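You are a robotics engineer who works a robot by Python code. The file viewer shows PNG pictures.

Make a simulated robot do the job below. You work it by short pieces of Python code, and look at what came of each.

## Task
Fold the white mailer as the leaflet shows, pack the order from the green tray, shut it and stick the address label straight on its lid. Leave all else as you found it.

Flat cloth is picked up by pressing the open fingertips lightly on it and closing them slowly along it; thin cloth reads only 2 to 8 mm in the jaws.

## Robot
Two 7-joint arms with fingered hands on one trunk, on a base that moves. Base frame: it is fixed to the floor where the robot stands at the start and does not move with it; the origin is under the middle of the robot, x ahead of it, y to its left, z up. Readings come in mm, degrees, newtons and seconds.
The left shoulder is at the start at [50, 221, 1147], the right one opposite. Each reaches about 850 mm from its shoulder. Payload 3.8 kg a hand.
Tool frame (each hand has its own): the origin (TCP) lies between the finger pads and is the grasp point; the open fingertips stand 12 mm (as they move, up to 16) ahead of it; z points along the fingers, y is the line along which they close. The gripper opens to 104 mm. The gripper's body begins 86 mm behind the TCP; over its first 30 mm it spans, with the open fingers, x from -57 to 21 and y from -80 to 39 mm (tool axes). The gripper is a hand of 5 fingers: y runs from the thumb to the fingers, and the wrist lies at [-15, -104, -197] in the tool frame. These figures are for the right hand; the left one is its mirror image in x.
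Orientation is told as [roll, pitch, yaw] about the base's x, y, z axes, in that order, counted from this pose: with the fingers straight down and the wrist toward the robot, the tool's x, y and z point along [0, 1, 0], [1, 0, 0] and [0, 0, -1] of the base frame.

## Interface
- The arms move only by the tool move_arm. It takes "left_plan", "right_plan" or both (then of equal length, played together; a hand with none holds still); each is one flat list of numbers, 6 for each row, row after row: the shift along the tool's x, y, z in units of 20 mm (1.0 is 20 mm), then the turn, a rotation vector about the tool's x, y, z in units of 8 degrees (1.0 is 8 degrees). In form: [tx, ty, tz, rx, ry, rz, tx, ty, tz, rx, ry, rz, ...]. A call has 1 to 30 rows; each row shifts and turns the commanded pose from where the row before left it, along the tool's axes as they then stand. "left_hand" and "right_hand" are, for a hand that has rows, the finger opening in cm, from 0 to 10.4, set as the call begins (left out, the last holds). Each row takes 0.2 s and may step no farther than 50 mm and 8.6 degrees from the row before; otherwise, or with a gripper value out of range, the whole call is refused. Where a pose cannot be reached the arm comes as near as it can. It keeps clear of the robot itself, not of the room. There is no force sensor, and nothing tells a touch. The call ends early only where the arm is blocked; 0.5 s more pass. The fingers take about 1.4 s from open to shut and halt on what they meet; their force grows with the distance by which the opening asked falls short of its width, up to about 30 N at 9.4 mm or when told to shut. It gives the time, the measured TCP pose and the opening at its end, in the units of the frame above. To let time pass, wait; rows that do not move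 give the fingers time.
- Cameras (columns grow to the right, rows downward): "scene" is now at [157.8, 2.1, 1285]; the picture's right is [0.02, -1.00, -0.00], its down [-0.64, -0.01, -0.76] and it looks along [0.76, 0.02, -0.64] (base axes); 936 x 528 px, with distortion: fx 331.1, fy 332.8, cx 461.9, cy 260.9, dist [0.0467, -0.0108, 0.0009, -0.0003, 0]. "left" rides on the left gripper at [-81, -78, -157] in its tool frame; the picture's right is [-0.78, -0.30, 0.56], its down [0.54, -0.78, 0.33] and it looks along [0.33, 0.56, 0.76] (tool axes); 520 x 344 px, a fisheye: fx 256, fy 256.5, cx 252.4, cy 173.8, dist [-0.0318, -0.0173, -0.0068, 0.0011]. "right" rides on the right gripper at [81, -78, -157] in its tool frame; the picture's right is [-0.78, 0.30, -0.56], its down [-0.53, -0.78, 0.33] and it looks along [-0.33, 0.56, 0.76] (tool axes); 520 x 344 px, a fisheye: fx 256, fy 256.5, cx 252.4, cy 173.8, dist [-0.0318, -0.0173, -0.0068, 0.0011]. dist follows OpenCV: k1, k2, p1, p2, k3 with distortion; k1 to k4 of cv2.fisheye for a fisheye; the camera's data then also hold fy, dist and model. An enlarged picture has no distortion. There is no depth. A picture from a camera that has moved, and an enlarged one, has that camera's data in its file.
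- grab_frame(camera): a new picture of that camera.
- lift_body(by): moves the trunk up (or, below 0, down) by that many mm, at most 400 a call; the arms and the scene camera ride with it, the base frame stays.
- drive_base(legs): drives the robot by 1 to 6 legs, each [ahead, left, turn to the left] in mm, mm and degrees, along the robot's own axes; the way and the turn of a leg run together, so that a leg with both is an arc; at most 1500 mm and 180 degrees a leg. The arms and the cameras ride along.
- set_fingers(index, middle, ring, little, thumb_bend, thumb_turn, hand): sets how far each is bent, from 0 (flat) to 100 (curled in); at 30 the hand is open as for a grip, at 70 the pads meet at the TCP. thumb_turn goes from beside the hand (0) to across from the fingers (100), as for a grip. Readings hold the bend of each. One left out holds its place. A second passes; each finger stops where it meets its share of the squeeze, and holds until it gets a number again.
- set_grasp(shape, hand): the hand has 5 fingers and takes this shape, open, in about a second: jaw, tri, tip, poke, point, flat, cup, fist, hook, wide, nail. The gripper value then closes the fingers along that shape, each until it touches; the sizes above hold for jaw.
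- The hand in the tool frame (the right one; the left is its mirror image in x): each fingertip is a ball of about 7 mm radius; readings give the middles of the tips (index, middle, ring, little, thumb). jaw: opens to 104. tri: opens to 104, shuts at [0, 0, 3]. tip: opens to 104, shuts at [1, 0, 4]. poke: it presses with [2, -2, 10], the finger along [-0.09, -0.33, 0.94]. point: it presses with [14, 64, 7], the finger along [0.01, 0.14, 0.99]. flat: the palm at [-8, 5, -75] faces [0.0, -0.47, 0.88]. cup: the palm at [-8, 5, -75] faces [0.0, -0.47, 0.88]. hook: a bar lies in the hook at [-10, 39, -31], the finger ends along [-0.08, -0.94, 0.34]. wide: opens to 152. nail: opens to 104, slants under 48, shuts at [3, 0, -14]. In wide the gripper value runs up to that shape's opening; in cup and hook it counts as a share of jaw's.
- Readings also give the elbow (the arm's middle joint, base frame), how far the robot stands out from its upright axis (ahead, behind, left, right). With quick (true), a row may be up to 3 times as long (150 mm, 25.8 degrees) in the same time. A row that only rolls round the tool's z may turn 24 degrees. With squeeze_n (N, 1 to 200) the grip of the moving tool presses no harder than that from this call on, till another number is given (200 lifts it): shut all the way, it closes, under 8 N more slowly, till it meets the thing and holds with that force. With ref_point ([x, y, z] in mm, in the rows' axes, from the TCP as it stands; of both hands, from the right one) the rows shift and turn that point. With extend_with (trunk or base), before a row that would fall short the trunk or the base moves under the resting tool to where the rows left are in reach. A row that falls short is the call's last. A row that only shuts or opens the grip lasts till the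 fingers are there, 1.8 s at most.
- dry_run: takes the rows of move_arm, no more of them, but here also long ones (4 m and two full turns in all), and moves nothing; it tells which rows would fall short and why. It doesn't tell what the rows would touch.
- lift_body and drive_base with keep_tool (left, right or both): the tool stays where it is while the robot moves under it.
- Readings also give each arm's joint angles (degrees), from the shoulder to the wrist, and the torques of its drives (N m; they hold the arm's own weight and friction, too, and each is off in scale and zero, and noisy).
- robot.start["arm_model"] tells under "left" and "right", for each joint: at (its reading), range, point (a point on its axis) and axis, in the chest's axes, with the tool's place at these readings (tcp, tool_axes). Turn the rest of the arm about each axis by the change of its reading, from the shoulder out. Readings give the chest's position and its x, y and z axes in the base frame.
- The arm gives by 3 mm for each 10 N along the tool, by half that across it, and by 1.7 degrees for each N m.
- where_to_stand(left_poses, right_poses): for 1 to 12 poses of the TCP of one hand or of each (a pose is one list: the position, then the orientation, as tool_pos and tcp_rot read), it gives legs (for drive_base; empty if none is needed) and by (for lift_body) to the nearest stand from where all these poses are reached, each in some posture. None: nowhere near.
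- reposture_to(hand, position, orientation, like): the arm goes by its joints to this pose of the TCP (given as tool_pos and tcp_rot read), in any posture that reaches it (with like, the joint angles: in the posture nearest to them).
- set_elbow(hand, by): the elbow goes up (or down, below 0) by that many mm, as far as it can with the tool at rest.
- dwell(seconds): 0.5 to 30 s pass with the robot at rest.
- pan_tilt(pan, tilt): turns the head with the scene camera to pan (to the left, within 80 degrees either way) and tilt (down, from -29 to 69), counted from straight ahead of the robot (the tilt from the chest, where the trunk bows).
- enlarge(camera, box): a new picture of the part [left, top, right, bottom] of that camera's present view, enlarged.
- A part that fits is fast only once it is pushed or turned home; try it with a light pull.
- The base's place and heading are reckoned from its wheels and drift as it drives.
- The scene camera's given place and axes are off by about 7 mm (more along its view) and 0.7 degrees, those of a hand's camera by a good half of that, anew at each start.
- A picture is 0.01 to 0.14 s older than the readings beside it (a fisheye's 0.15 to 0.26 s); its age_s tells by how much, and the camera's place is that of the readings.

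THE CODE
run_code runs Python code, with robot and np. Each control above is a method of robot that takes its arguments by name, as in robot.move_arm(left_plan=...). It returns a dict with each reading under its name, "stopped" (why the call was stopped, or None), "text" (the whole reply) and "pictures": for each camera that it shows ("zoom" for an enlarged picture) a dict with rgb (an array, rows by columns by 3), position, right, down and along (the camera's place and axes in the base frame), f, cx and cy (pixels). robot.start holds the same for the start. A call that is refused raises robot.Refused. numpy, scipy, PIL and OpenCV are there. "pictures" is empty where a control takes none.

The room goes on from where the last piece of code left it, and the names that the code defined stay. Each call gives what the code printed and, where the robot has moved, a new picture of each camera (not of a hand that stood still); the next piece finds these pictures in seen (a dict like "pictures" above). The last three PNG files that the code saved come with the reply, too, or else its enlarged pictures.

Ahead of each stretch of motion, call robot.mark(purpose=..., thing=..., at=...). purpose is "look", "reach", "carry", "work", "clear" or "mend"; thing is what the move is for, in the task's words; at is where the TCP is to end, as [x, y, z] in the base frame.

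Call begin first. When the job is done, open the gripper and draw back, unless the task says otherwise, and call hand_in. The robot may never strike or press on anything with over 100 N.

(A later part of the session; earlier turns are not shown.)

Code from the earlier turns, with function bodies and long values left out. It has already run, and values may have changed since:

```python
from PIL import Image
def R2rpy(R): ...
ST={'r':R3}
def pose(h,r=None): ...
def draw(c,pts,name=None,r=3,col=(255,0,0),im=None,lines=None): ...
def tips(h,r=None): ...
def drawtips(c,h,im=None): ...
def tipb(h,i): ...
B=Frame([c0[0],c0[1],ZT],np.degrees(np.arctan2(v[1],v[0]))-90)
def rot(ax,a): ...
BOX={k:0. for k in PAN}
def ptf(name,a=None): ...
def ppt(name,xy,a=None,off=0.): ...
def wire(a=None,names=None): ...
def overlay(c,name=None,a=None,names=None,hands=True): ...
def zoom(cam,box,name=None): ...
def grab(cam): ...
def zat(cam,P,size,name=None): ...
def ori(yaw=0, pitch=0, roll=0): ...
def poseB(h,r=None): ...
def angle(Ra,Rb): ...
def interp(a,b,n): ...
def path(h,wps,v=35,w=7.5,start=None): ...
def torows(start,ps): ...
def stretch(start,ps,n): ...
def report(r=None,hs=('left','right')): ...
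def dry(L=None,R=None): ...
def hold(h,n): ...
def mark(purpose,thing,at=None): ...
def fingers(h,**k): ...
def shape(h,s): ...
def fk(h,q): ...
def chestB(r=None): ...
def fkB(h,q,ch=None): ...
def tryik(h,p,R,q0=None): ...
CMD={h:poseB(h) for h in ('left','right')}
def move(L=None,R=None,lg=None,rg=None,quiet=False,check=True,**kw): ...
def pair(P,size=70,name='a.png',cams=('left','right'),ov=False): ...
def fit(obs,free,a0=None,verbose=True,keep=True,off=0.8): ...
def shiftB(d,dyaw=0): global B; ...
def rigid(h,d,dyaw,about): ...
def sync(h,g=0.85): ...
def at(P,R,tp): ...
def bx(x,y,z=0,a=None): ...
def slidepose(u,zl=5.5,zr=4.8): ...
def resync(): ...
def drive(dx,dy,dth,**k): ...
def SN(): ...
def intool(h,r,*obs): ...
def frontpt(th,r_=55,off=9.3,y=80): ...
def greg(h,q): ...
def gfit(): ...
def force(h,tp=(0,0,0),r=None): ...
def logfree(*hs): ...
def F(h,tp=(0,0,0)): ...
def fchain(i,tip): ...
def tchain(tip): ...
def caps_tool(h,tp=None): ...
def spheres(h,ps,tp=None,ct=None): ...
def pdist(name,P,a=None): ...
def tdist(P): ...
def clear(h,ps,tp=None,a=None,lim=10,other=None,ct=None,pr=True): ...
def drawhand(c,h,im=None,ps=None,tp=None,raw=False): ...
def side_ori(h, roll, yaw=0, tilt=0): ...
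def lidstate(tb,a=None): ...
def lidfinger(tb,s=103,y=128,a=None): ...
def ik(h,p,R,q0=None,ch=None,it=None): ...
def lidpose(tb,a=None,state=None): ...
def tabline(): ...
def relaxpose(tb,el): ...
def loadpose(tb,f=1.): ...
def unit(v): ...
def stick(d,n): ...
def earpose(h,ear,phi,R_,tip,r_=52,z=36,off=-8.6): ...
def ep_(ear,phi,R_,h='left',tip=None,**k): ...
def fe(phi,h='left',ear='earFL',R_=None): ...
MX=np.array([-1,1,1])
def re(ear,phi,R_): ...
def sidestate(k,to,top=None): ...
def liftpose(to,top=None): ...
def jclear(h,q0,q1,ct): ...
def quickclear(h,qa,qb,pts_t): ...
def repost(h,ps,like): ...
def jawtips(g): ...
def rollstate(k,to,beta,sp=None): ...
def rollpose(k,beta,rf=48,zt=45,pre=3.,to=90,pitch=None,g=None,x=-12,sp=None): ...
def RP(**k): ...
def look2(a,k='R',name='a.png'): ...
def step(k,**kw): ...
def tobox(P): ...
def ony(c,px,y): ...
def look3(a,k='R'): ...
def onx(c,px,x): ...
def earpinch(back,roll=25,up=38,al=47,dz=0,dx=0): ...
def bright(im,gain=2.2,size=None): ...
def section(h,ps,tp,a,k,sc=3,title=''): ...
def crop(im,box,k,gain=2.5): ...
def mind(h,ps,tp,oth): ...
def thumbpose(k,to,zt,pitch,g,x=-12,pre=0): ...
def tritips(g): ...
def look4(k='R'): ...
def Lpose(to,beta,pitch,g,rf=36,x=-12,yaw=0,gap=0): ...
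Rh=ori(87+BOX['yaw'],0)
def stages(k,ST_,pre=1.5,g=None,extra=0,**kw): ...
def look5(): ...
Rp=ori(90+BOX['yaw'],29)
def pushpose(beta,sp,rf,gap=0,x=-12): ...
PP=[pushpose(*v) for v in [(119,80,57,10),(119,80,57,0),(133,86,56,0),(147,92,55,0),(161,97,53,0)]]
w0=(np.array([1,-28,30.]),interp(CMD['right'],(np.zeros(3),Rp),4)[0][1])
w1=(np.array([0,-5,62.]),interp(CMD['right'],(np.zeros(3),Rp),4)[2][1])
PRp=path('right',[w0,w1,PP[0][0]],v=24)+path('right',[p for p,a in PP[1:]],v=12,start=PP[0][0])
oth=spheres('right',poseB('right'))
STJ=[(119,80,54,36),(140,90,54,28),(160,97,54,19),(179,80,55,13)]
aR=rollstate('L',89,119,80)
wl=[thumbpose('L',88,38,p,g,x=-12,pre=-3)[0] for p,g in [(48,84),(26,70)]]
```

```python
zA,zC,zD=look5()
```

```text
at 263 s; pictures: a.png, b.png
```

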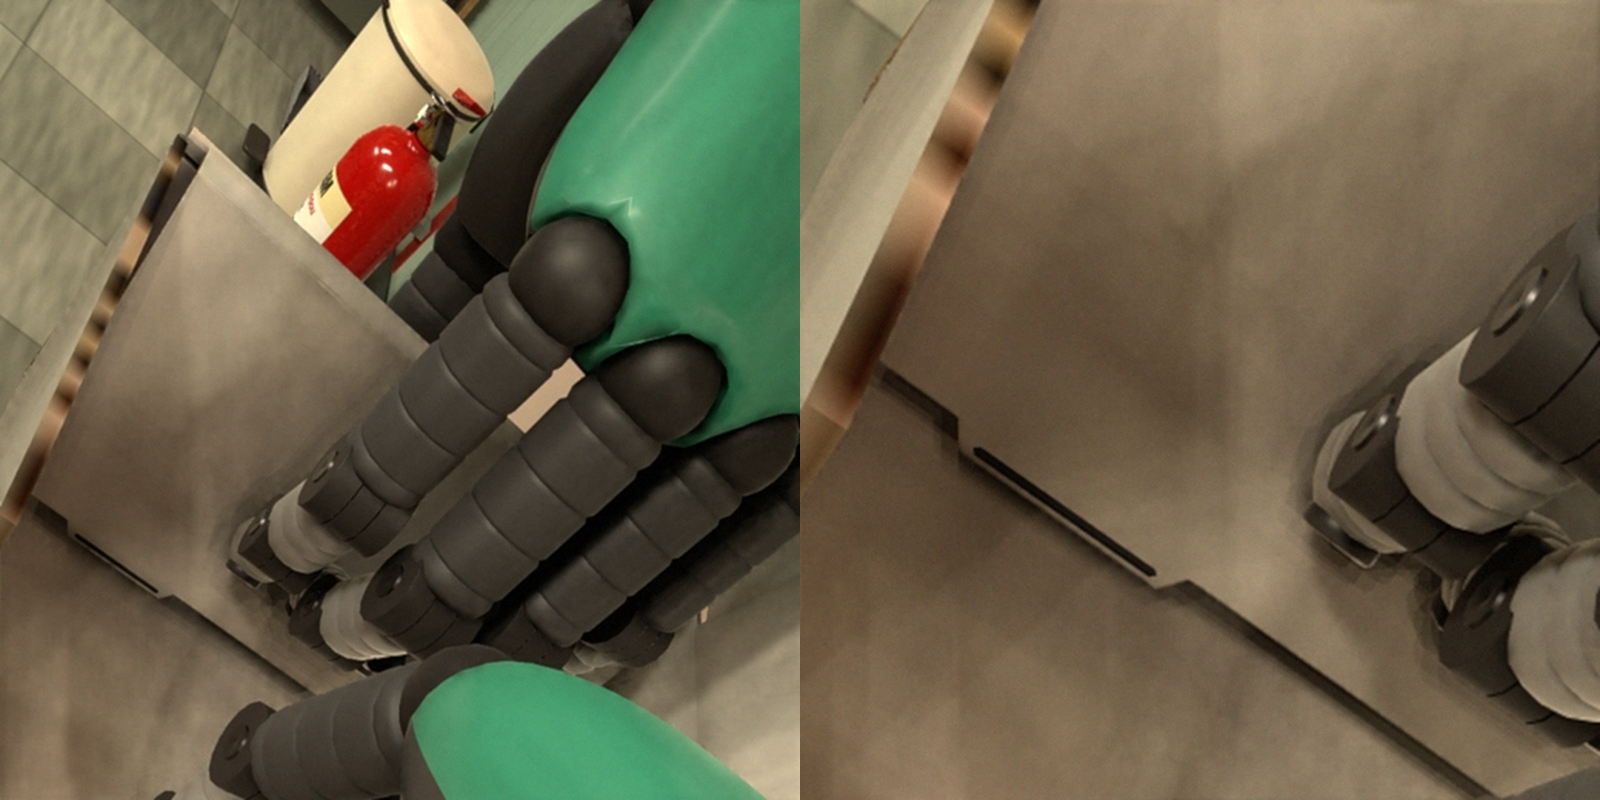

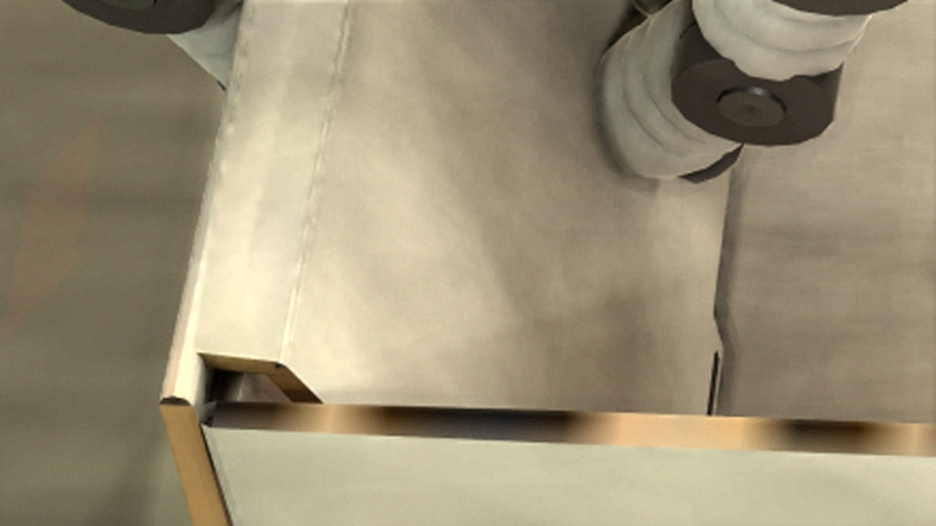

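```python
R3=ori(-90+BOX['yaw'],3)
mark('work','mailer left inner side panel (tabs into slots)',[1,101,18])
move(L=[(np.array([1,89.5,z]),R3) for z in (21,17.5)],lg=3.7,quiet=True)
print(ST['r']['left_finger_gap'],poseB('left')[0],force('left'))
move(L=[(np.array([1,y,z]),R3) for y,z in [(92,17),(95,16.5),(98,16.5),(100,16.5),(101,16.5),(101,16.5)]],lg=0,quiet=True)
r=ST['r'];print(r['left_finger_gap'],r['left_fingertips'],poseB('left')[0],poseB('left')[0]-CMD['left'][0],force('left'),force('right'))
```

```text
33.2 [-0.5 90.4 17.6] [ 0.1 -0.8 -1.3]
10.7 [[-5.6, 8.8, 3.2], [11.3, 9.2, 1.6], [27.3, 12.3, -1.9], [43.5, 11.2, -11.9], [0.1, -9.0, 0.9]] [ -0.3 104.6  15.3] [-1.3  3.6 -1.2] [-2.2 -5.1  2.2] [  2.5   3.5 -25. ]
at 265 s; pictures: scene, left
```

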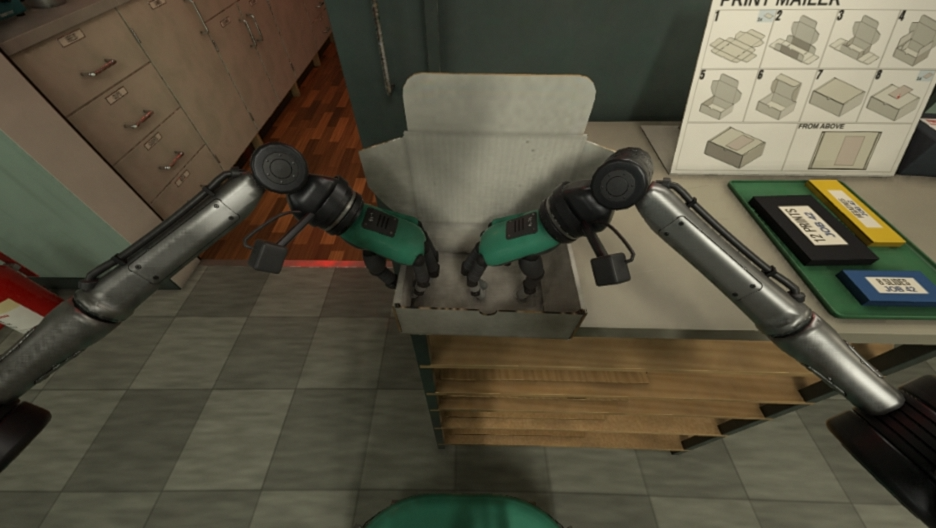

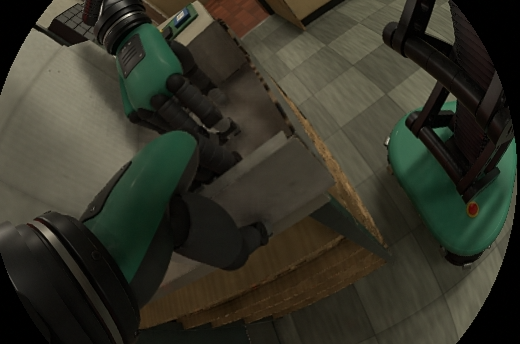

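```python
zA,zC,zD=look5()
```

```text
at 265 s; pictures: a.png, b.png
```

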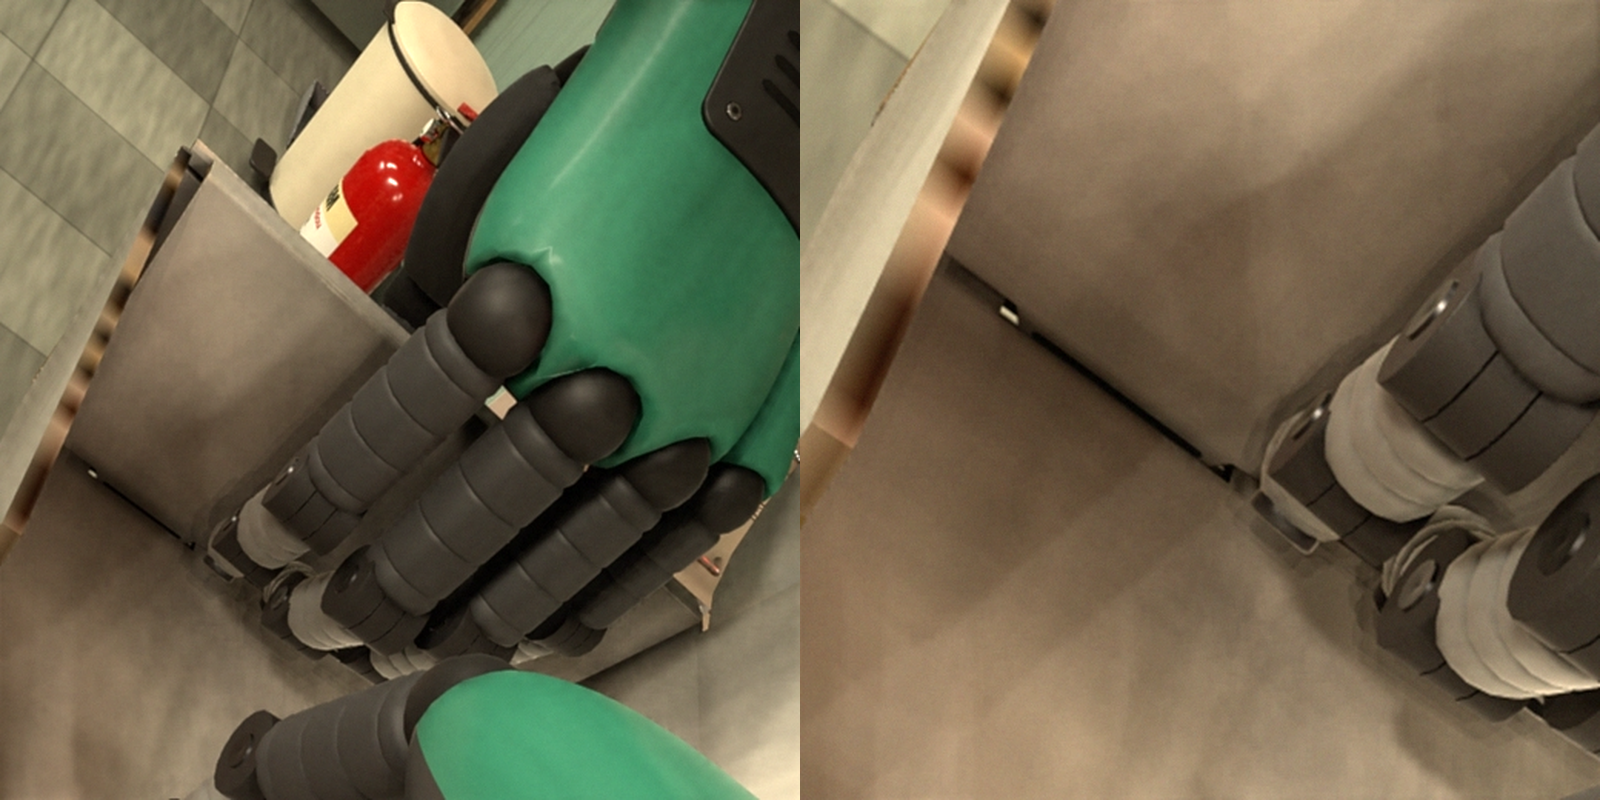

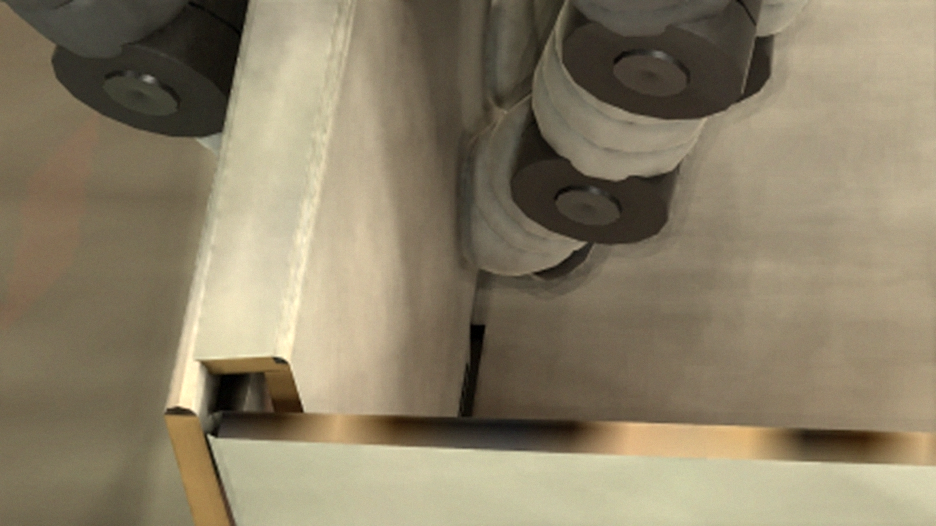

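```python
BOX.update(outL=90,spL=85,inL=95);BOX['y']=-8.8
print(poseB('right')[0])
Rq=ori(90+BOX['yaw'],-8)
tipP=ppt('spR',(2,-188.3))+np.array([0,0,8.2]);pq=at(tipP+[0,0,2.5],Rq,[0,37,3.6]);print(pq[0],tipP)
W=[(np.array([3,-32,40.]),Rh),(np.array([5,-50,92.]),Rh),(pq[0]+[0,35,12],Rq),(pq[0]+[0,0,6],Rq,14),pq]
PR=path('right',W,v=32)
q=ST['r']['right_joint angles']
for ps in PR: q=tryik('right',ps[0],ps[1],q);clear('right',ps,tritips(60),lim=8)
mark('reach','mailer right side wall (press its tabs fully home)',pq[0])
move(R=PR,rg=6.0,quiet=True);print(poseB('right')[0],B.frm(tips('right')),force('right'),force('left'))
```

```text
[  2.3 -30.4  12.5]
[   6.3 -154.3   90.4] [   7.6 -118.2   79.2]
right [  3.  -32.   21.5] q [ 44  37 -42 114  74 -80 -31] err 0.0 0.0 elbow [-200. -370.  115.] wrist [   9. -137.  219.]
   right 
right [  3. -32.  40.] q [ 48  39 -43 114  76 -80 -28] err 0.0 0.0 elbow [-191. -375.  128.] wrist [   9. -137.  237.]
   right 
right [  4. -41.  66.] q [ 52  41 -43 115  81 -80 -27] err 0.0 0.0 elbow [-184. -385.  146.] wrist [  10. -146.  263.]
   right 
right [  5. -50.  92.] q [ 56  43 -44 116  85 -81 -26] err 0.0 0.0 elbow [-178. -394.  165.] wrist [  11. -155.  289.]
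   right 
right [  5.4 -73.1  95.5] q [ 59  47 -46 116  88 -82 -28] err 0.0 0.0 elbow [-181. -408.  182.] wrist [  14. -169.  297.]
   right 
right [  5.9 -96.2  98.9] q [ 63  51 -48 115  91 -83 -30] err 0.0 0.0 elbow [-185. -421.  199.] wrist [  16. -183.  305.]
   right 
right [   6.3 -119.3  102.4] q [ 66  54 -51 115  94 -84 -32] err 0.0 0.0 elbow [-189. -432.  215.] wrist [  19. -196.  312.]
   right 
right [   6.3 -131.   100.4] q [ 67  57 -53 115  96 -82 -34] err 0.0 0.0 elbow [-197. -441.  224.] wrist [  19. -207.  310.]
   right 
right [   6.3 -142.7   98.4] q [ 68  59 -54 115  98 -81 -36] err 0.0 0.0 elbow [-205. -448.  231.] wrist [  19. -219.  308.]
   right 
right [   6.3 -154.3   96.4] q [ 69  62 -56 115  99 -80 -38] err 0.0 0.0 elbow [-212. -455.  236.] wrist [  19. -231.  306.]
   right inR/middle3 8, spR/middle3 8, inR/index3 8, spR/index3 8
right [   6.3 -154.3   90.4] q [ 69  62 -57 115  99 -79 -39] err 0.0 0.0 elbow [-213. -456.  238.] wrist [  19. -231.  300.]
   right inR/middle3 2, spR/middle3 2, inR/index3 2, spR/index3 2, outR/index3 5, outR/middle3 5
[   5.8 -156.4   89.2] [[  -1.7 -118.8   79.7]
 [  16.3 -120.7   79.2]
 [  31.2 -156.   145.4]
 [  43.3 -156.7  152.4]
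 [   4.4 -194.5   92.2]] [ 0.2 -0.6 -1.1] [0.3 0.6 0.4]
at 268 s; pictures: scene, right, left
```

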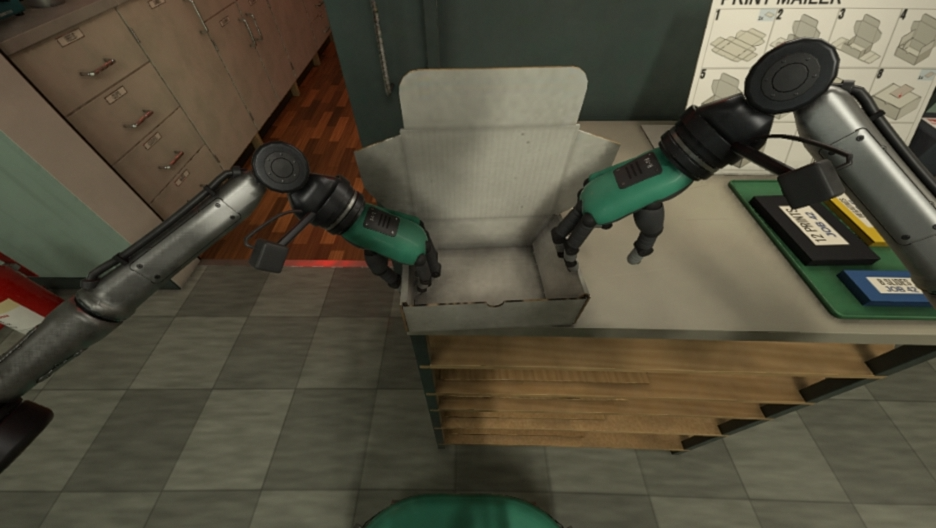

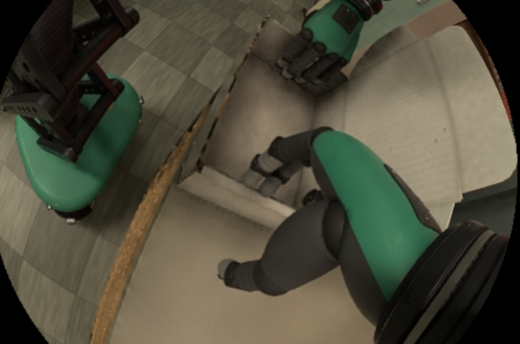

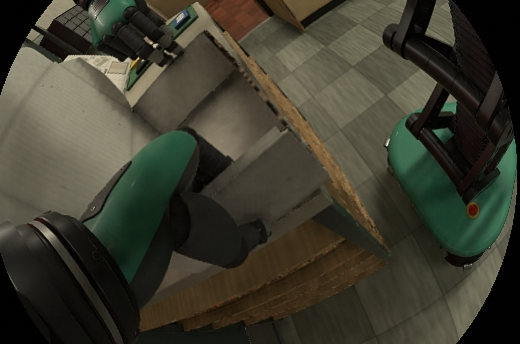

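```python
zA=zat('right',tipP,60);zC=zat('scene',bx(-30,-108,60),110)
bright(overlay(zA,None),1.6,(900,900)).save('a.png');bright(overlay(zC,None),1.6).save('b.png')
zD=zat('left',bx(10,-106,30),150);bright(zD['rgb'],2,(900,900)).save('c.png')
```

```text
at 268 s; pictures: a.png, b.png, c.png
```

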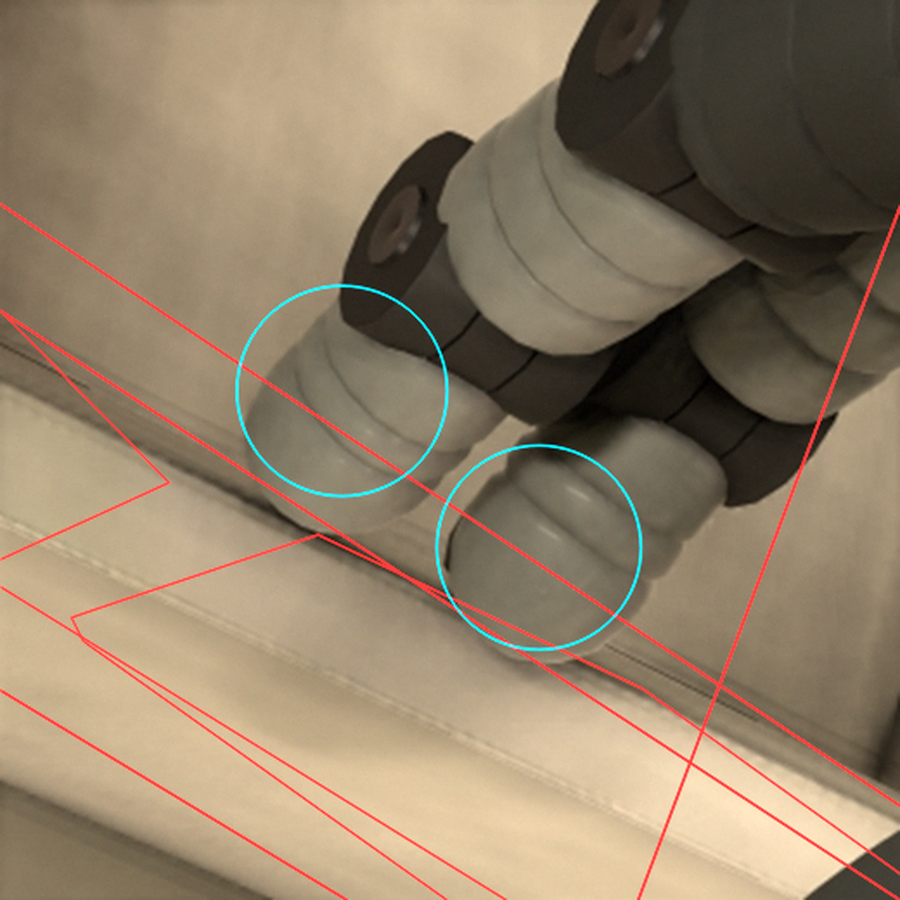

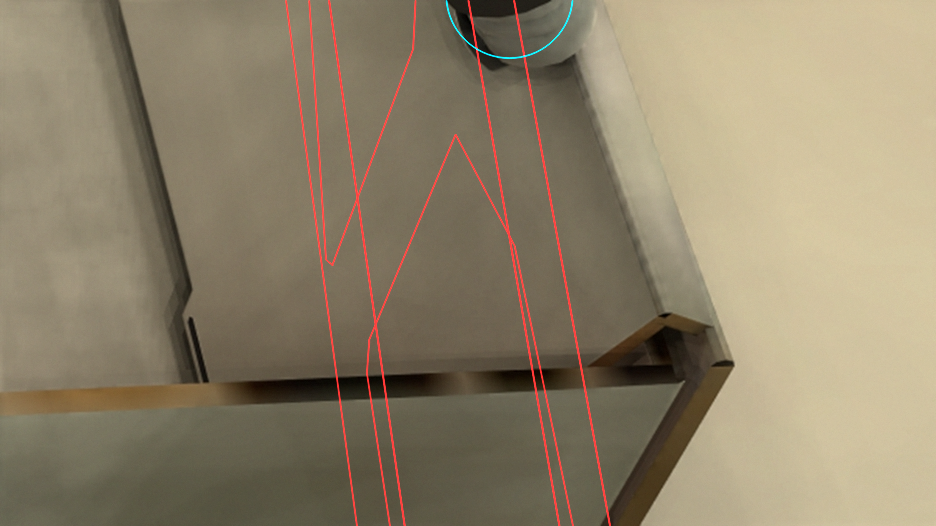

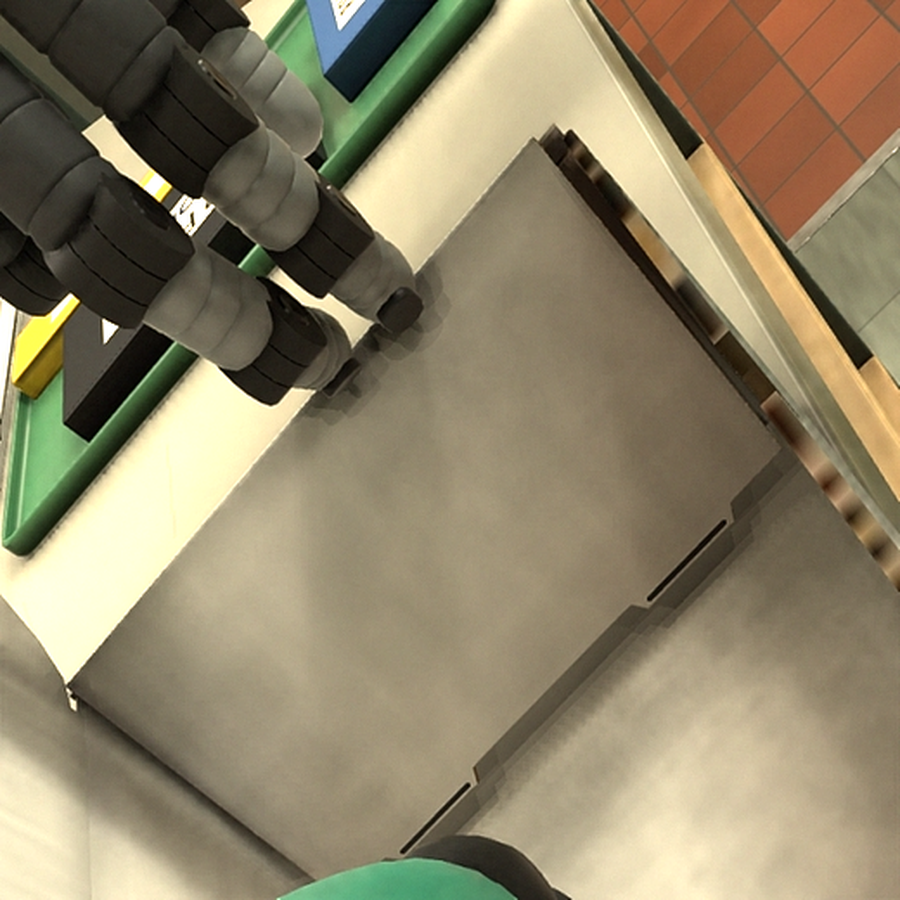

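```python
zC=zat('scene',bx(0,0,40),330,'a.png');zA=zat('right',bx(-20,-100,40),200);Image.fromarray(zA['rgb']).resize((1040,1040)).save('b.png')
print(B.frm(tips('left')),poseB('left'))
```

```text
[[ -1.6  89.5  14.8]
 [ 11.2  90.6  15.6]
 [ 26.7  90.9  17.7]
 [ 43.4  89.4  28.6]
 [  1.4 108.8  16.1]] (array([  0.3, 100.3,  16.7]), array([[ 1. , -0. , -0. ],
       [-0. , -1. , -0.1],
       [-0. ,  0.1, -1. ]]))
at 268 s; pictures: a.png, b.png
```

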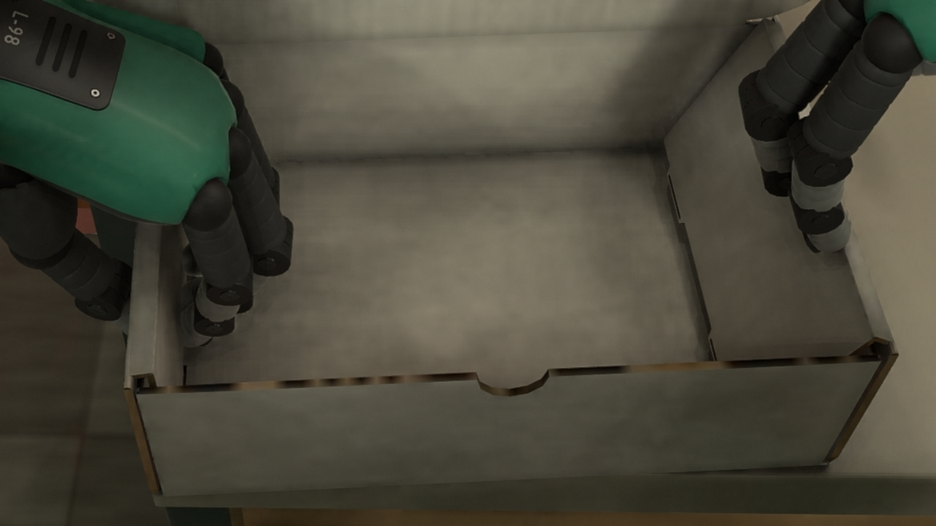

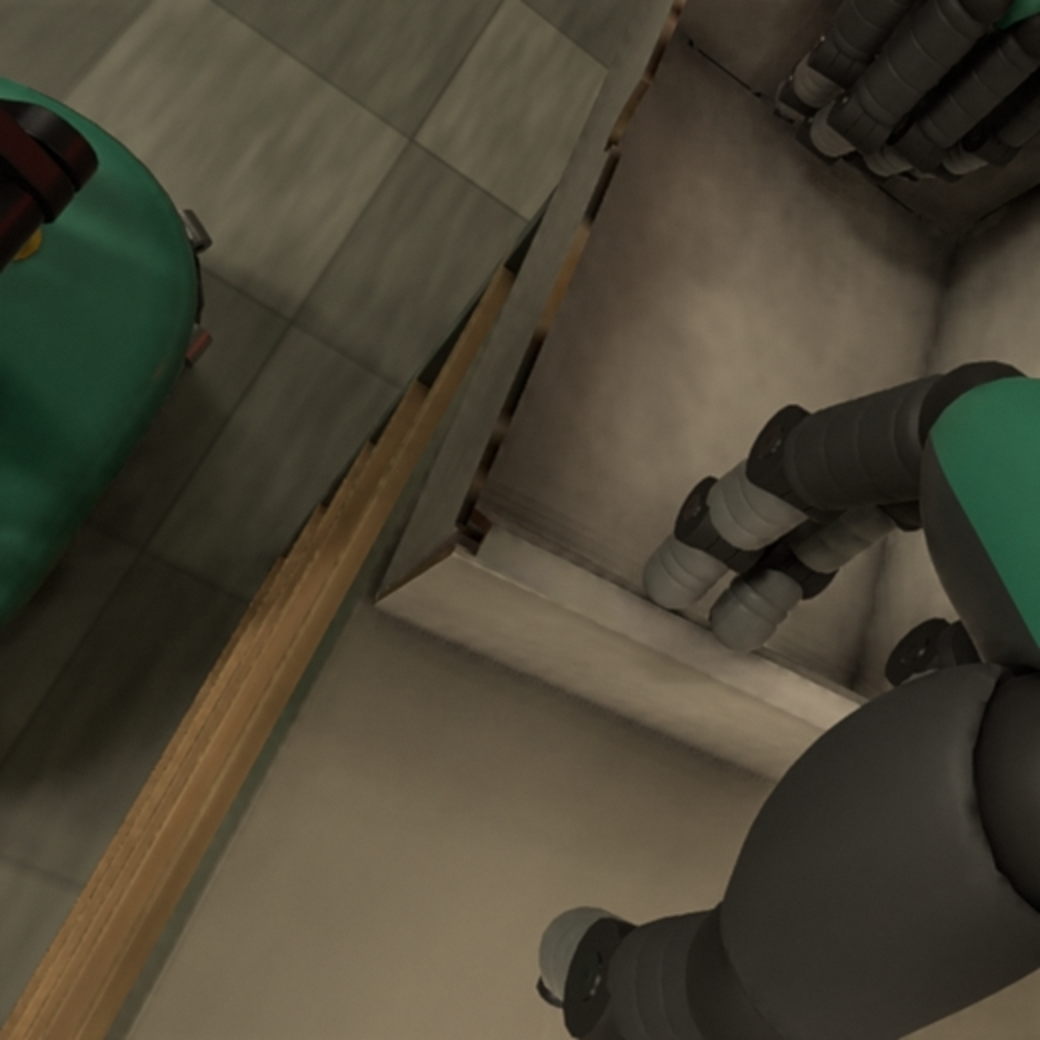

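```python
obs=[(zC,(158,497),'outL',(-74.5,114.5),0),(zC,(128,389),'outL',(-74.5,183),0),(zC,(828,464),'outR',(-74.5,-114.5),0),(zC,(894,354),'outR',(-74.5,-183),0),
     (zA,(188,301.5),'outR',(-74.5,-114.5),-1),(zA,(229,274),'outR',(-74.5,-183),-0.5)]
BOX.update(spR=66,inR=94)
fit(obs,['x','y','yaw','outR']);overlay(zC,'a.png');Image.fromarray(overlay(zA,None)).resize((1040,1040)).save('b.png')
a_=fit(obs[4:],['x','y'],keep=False)
```

```text
{'x': 22.1, 'y': -11.7, 'yaw': 5.4, 'outR': 87.2} res [0.3 0.7 2.1 1.7 1.9 1.7]
{'x': 23.8, 'y': -11.3} res [0.4 0.4]
at 268 s; pictures: a.png, b.png
```

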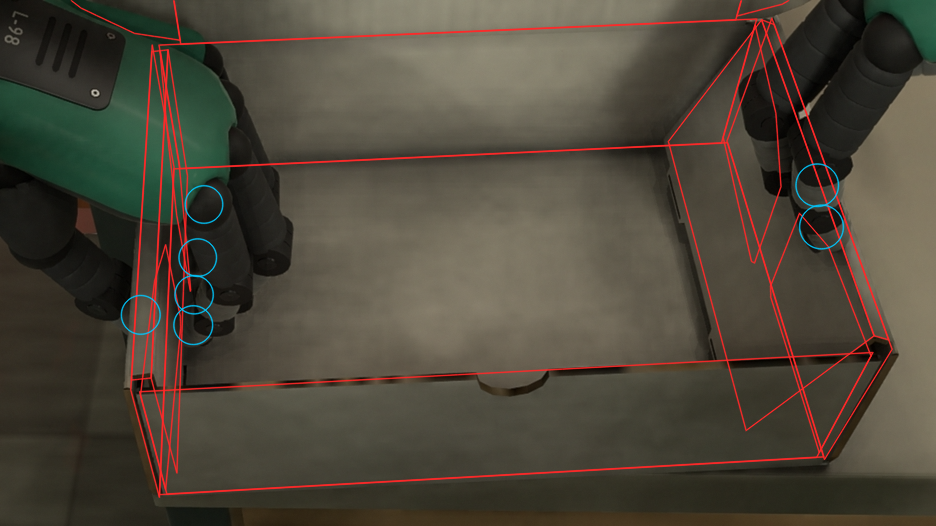

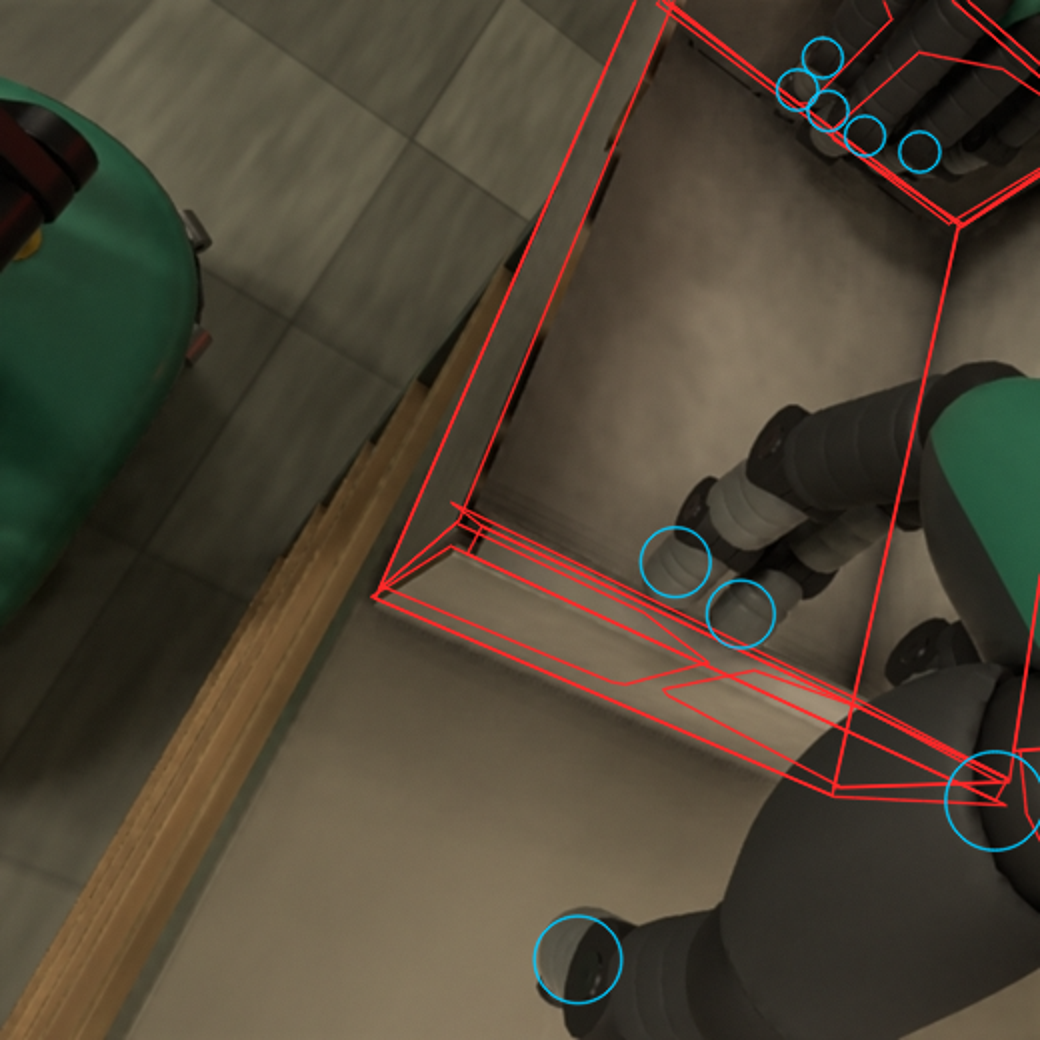

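```python
BOX['x']+=0.8
R1=ori(90+BOX['yaw'],11);p1=bx(-15,-111,39.3)
W=[(bx(-17,-118,92),interp(CMD['right'],(p1,R1),2)[0][1]),(bx(-15,-109,72),R1),(bx(-15,-108,46),R1)]
PR=path('right',W,v=16,w=7)
for ps in PR: clear('right',ps,tritips(40),lim=6)
mark('mend','mailer right side wall (tabs back into the slots)',p1)
move(R=PR,rg=3.8,quiet=True)
move(R=[(bx(-15,-109.5,44),R1),(bx(-15,-110.5,43),R1),(bx(-15,-111,42.5),R1),(bx(-15,-111,42.5),R1)],rg=0,squeeze_n=28,quiet=True)
r=ST['r'];print(r['right_finger_gap'],r['right_fingertips'],poseB('right')[0],poseB('right')[0]-CMD['right'][0],force('right'),force('left'))
```

```text
right 
   right 
   right 
   right 
   right 
   right inR/ring2 1, spR/ring2 1, inR/ring3 2, spR/ring3 2, outR/ring2 4, outR/ring3 6
14.2 [[9.6, 18.9, 3.5], [-8.9, 19.5, 3.7], [-25.0, -6.8, -55.9], [-36.4, -7.9, -62.0], [-0.1, -13.0, 4.3]] [  18.1 -123.5   43.7] [-0.3  0.1  1.2] [-0.5 -1.5 -3.5] [ 0.3 -0.1 -0.2]
at 271 s; pictures: scene, right
```

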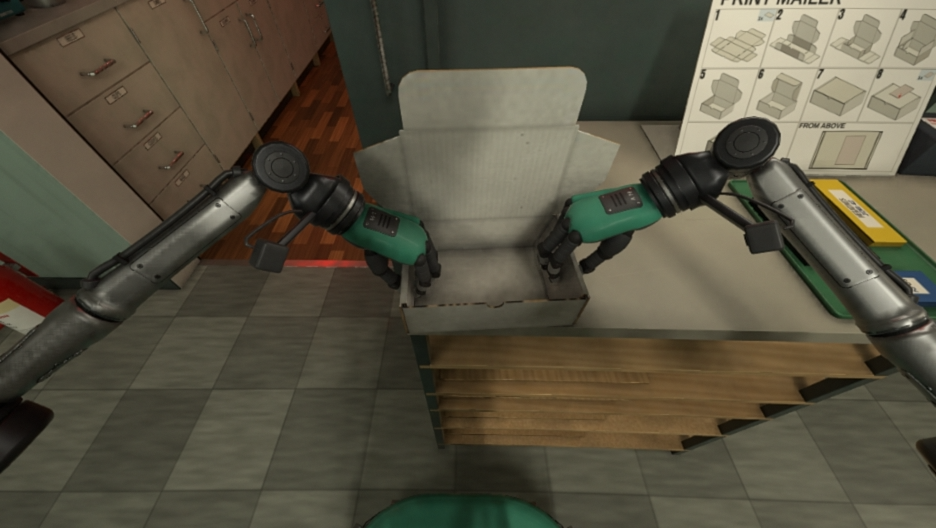

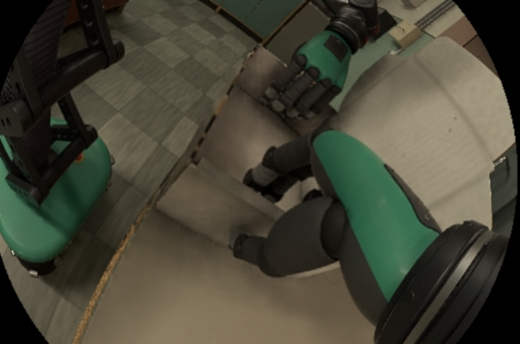

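```python
zA,zC,zD=look4()
```

```text
at 271 s; pictures: a.png, b.png
```

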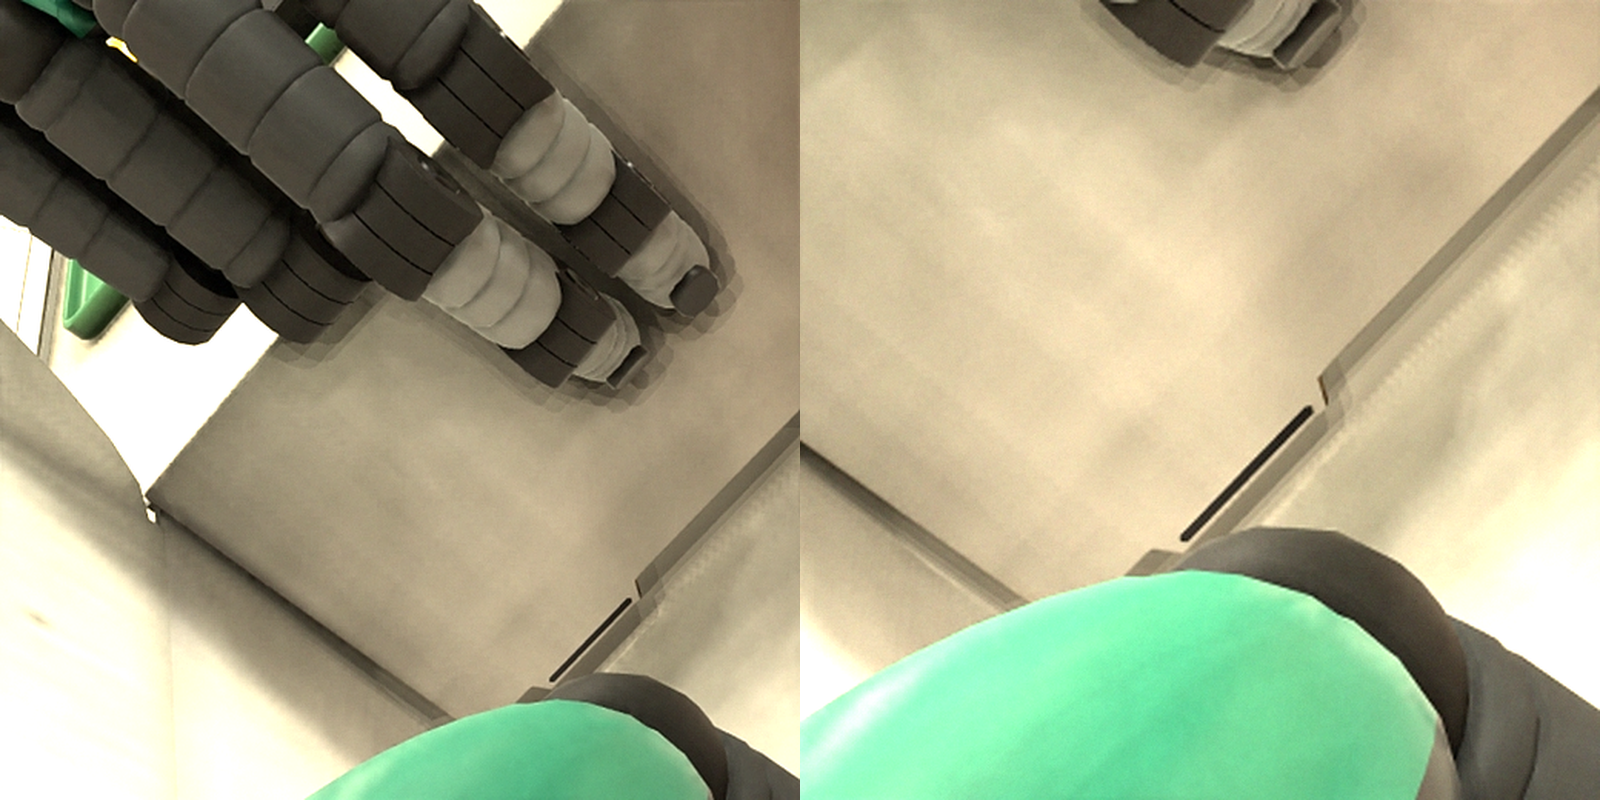

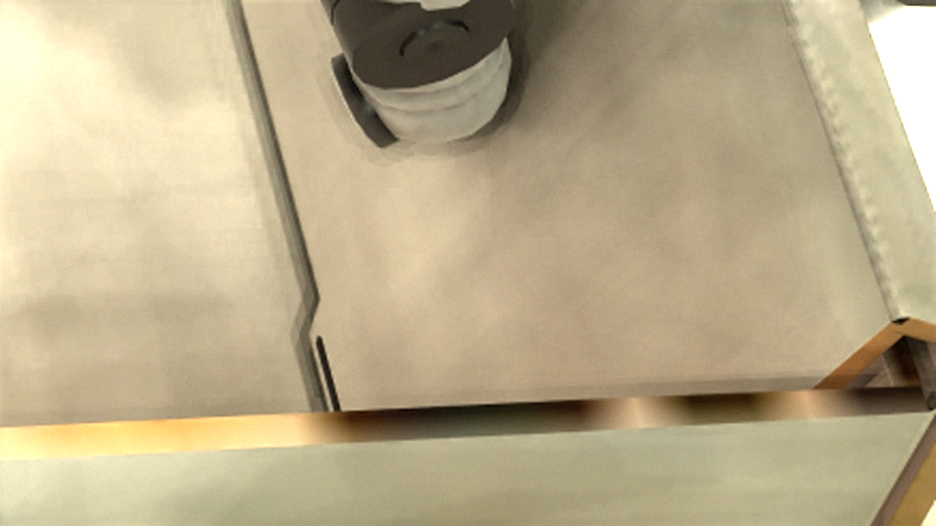

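```python
fingers('right',index=72,middle=72,ring=100,little=100,thumb_bend=70);r=ST['r'];print(r['right_finger_gap'],poseB('right')[0],poseB('right')[0]-CMD['right'][0],force('right'),force('left'))
```

```text
right [70.0, 70.0, 99.0, 100.0, 69.0, 100.0] [[5.4, 7.8, 3.8], [-12.4, 8.5, 2.7], [-25.9, -9.6, -61.6], [-36.0, -8.9, -66.7], [-2.8, -10.8, 2.9]] None
5.7 [  17.4 -123.    42.1] [-1.   0.7 -0.4] [ 1.4 -1.9 -3.2] [ 0.1  1.  -0. ]
at 272 s; pictures: scene, right
```

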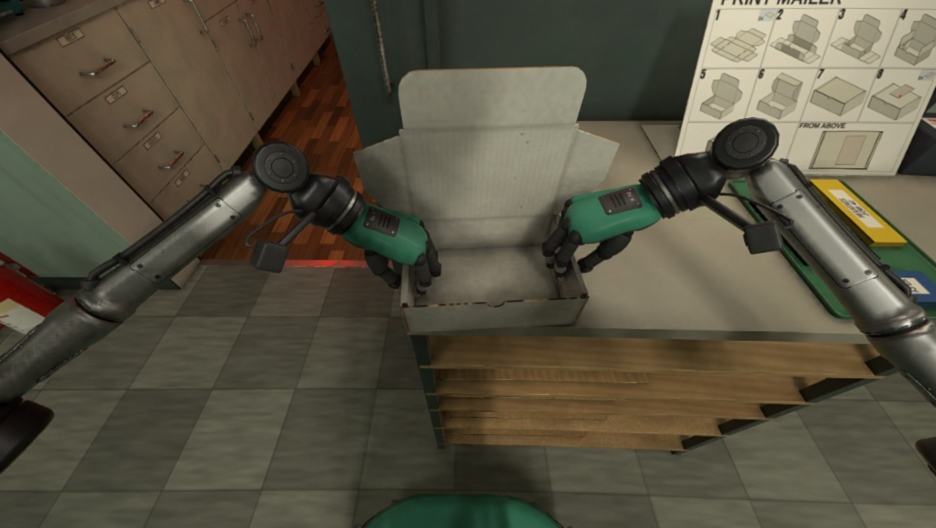

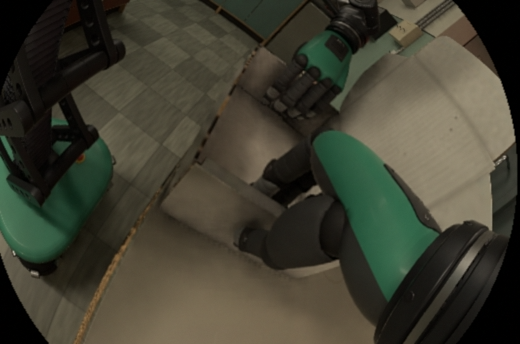

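```python
def look4(k='R'):
    zA=zat('left',bx(10,-108,38),130);zC=zat('scene',bx(-25,-113,10),70)
    zD=zat('left',bx(-25,-106,4),70)
    Image.fromarray(np.hstack([np.array(bright(zA['rgb'],2,(800,800))),np.array(bright(zD['rgb'],2.4,(800,800)))])).save('a.png');bright(zC['rgb'],2.6).save('b.png');return zA,zC,zD
zA,zC,zD=look4()
```

```text
at 272 s; pictures: a.png, b.png
```

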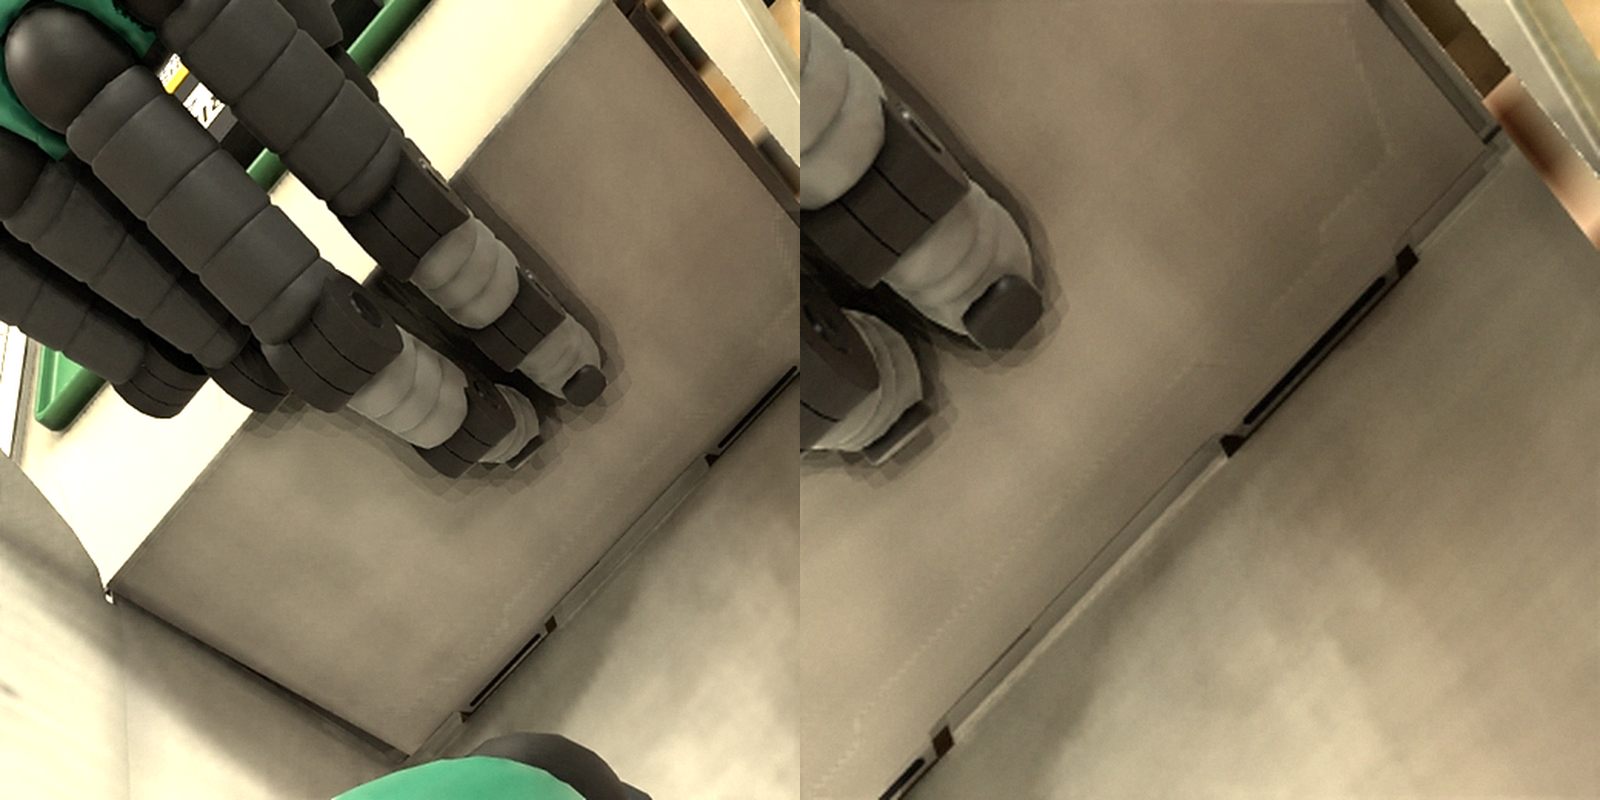

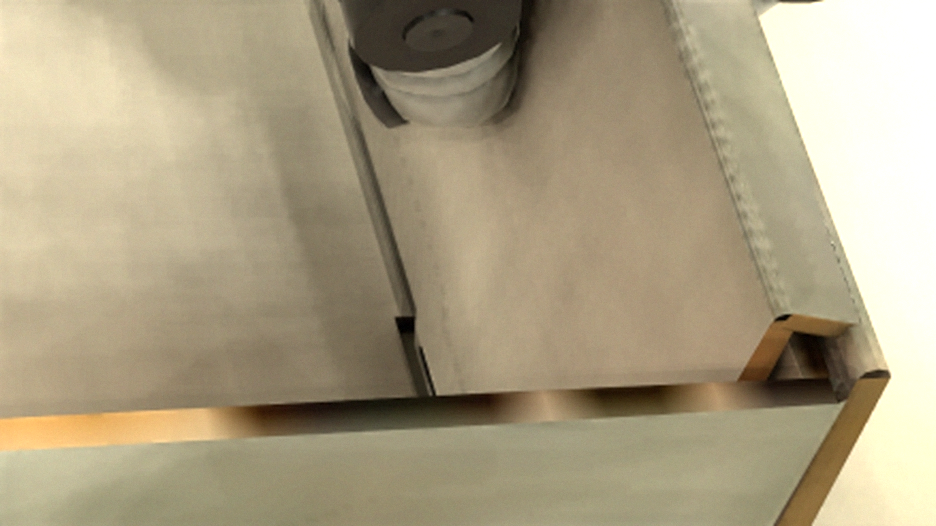

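```python
mark('work','mailer right side wall (press tabs home)',p1+[0,0,-2])
move(R=[(bx(-15,-111,39.3+d),R1) for d in (-2,-8,-14,-19,-21.5,-21.5,-21.5)],rg=0,squeeze_n=11,quiet=True)
r=ST['r'];print(r['right_finger_gap'],r['right_fingertips'],poseB('right')[0],poseB('right')[0]-CMD['right'][0],force('right'),force('left'))
```

```text
7.6 [[9.0, 7.6, 2.3], [-8.7, 9.0, 2.2], [-26.6, -2.3, -62.5], [-36.9, -5.3, -70.3], [-0.1, -11.1, 1.9]] [  18.7 -123.7   35.7] [ 0.3 -0.1 17.9] [ -2.8   2.8 -41.2] [-3.5  2.2  0.1]
at 274 s; pictures: scene, right
```

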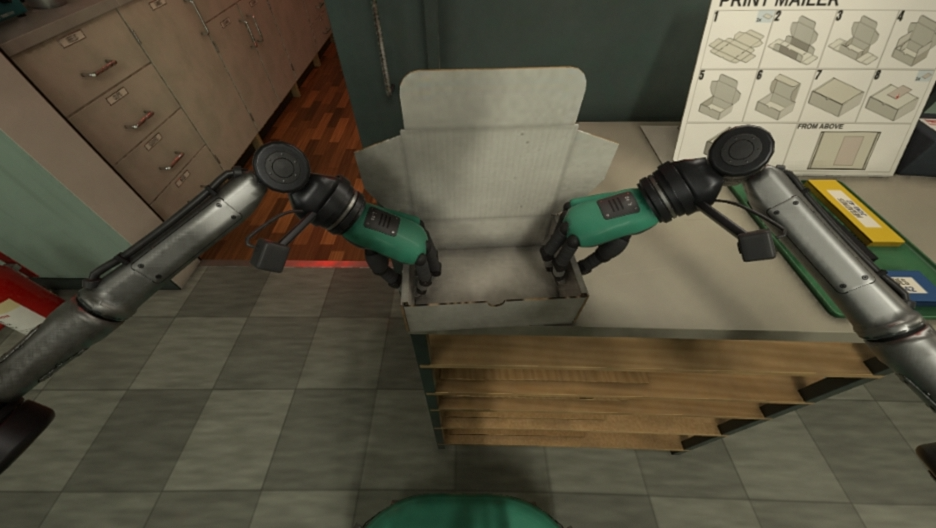

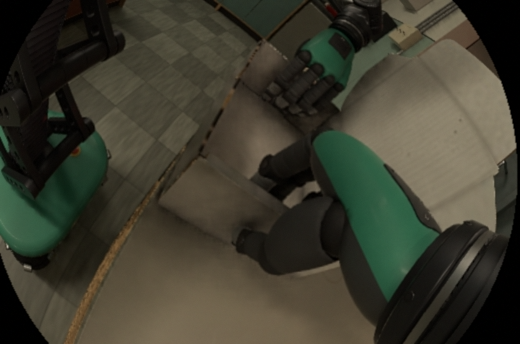

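```python
zA,zC,zD=look4()
```

```text
at 274 s; pictures: a.png, b.png
```

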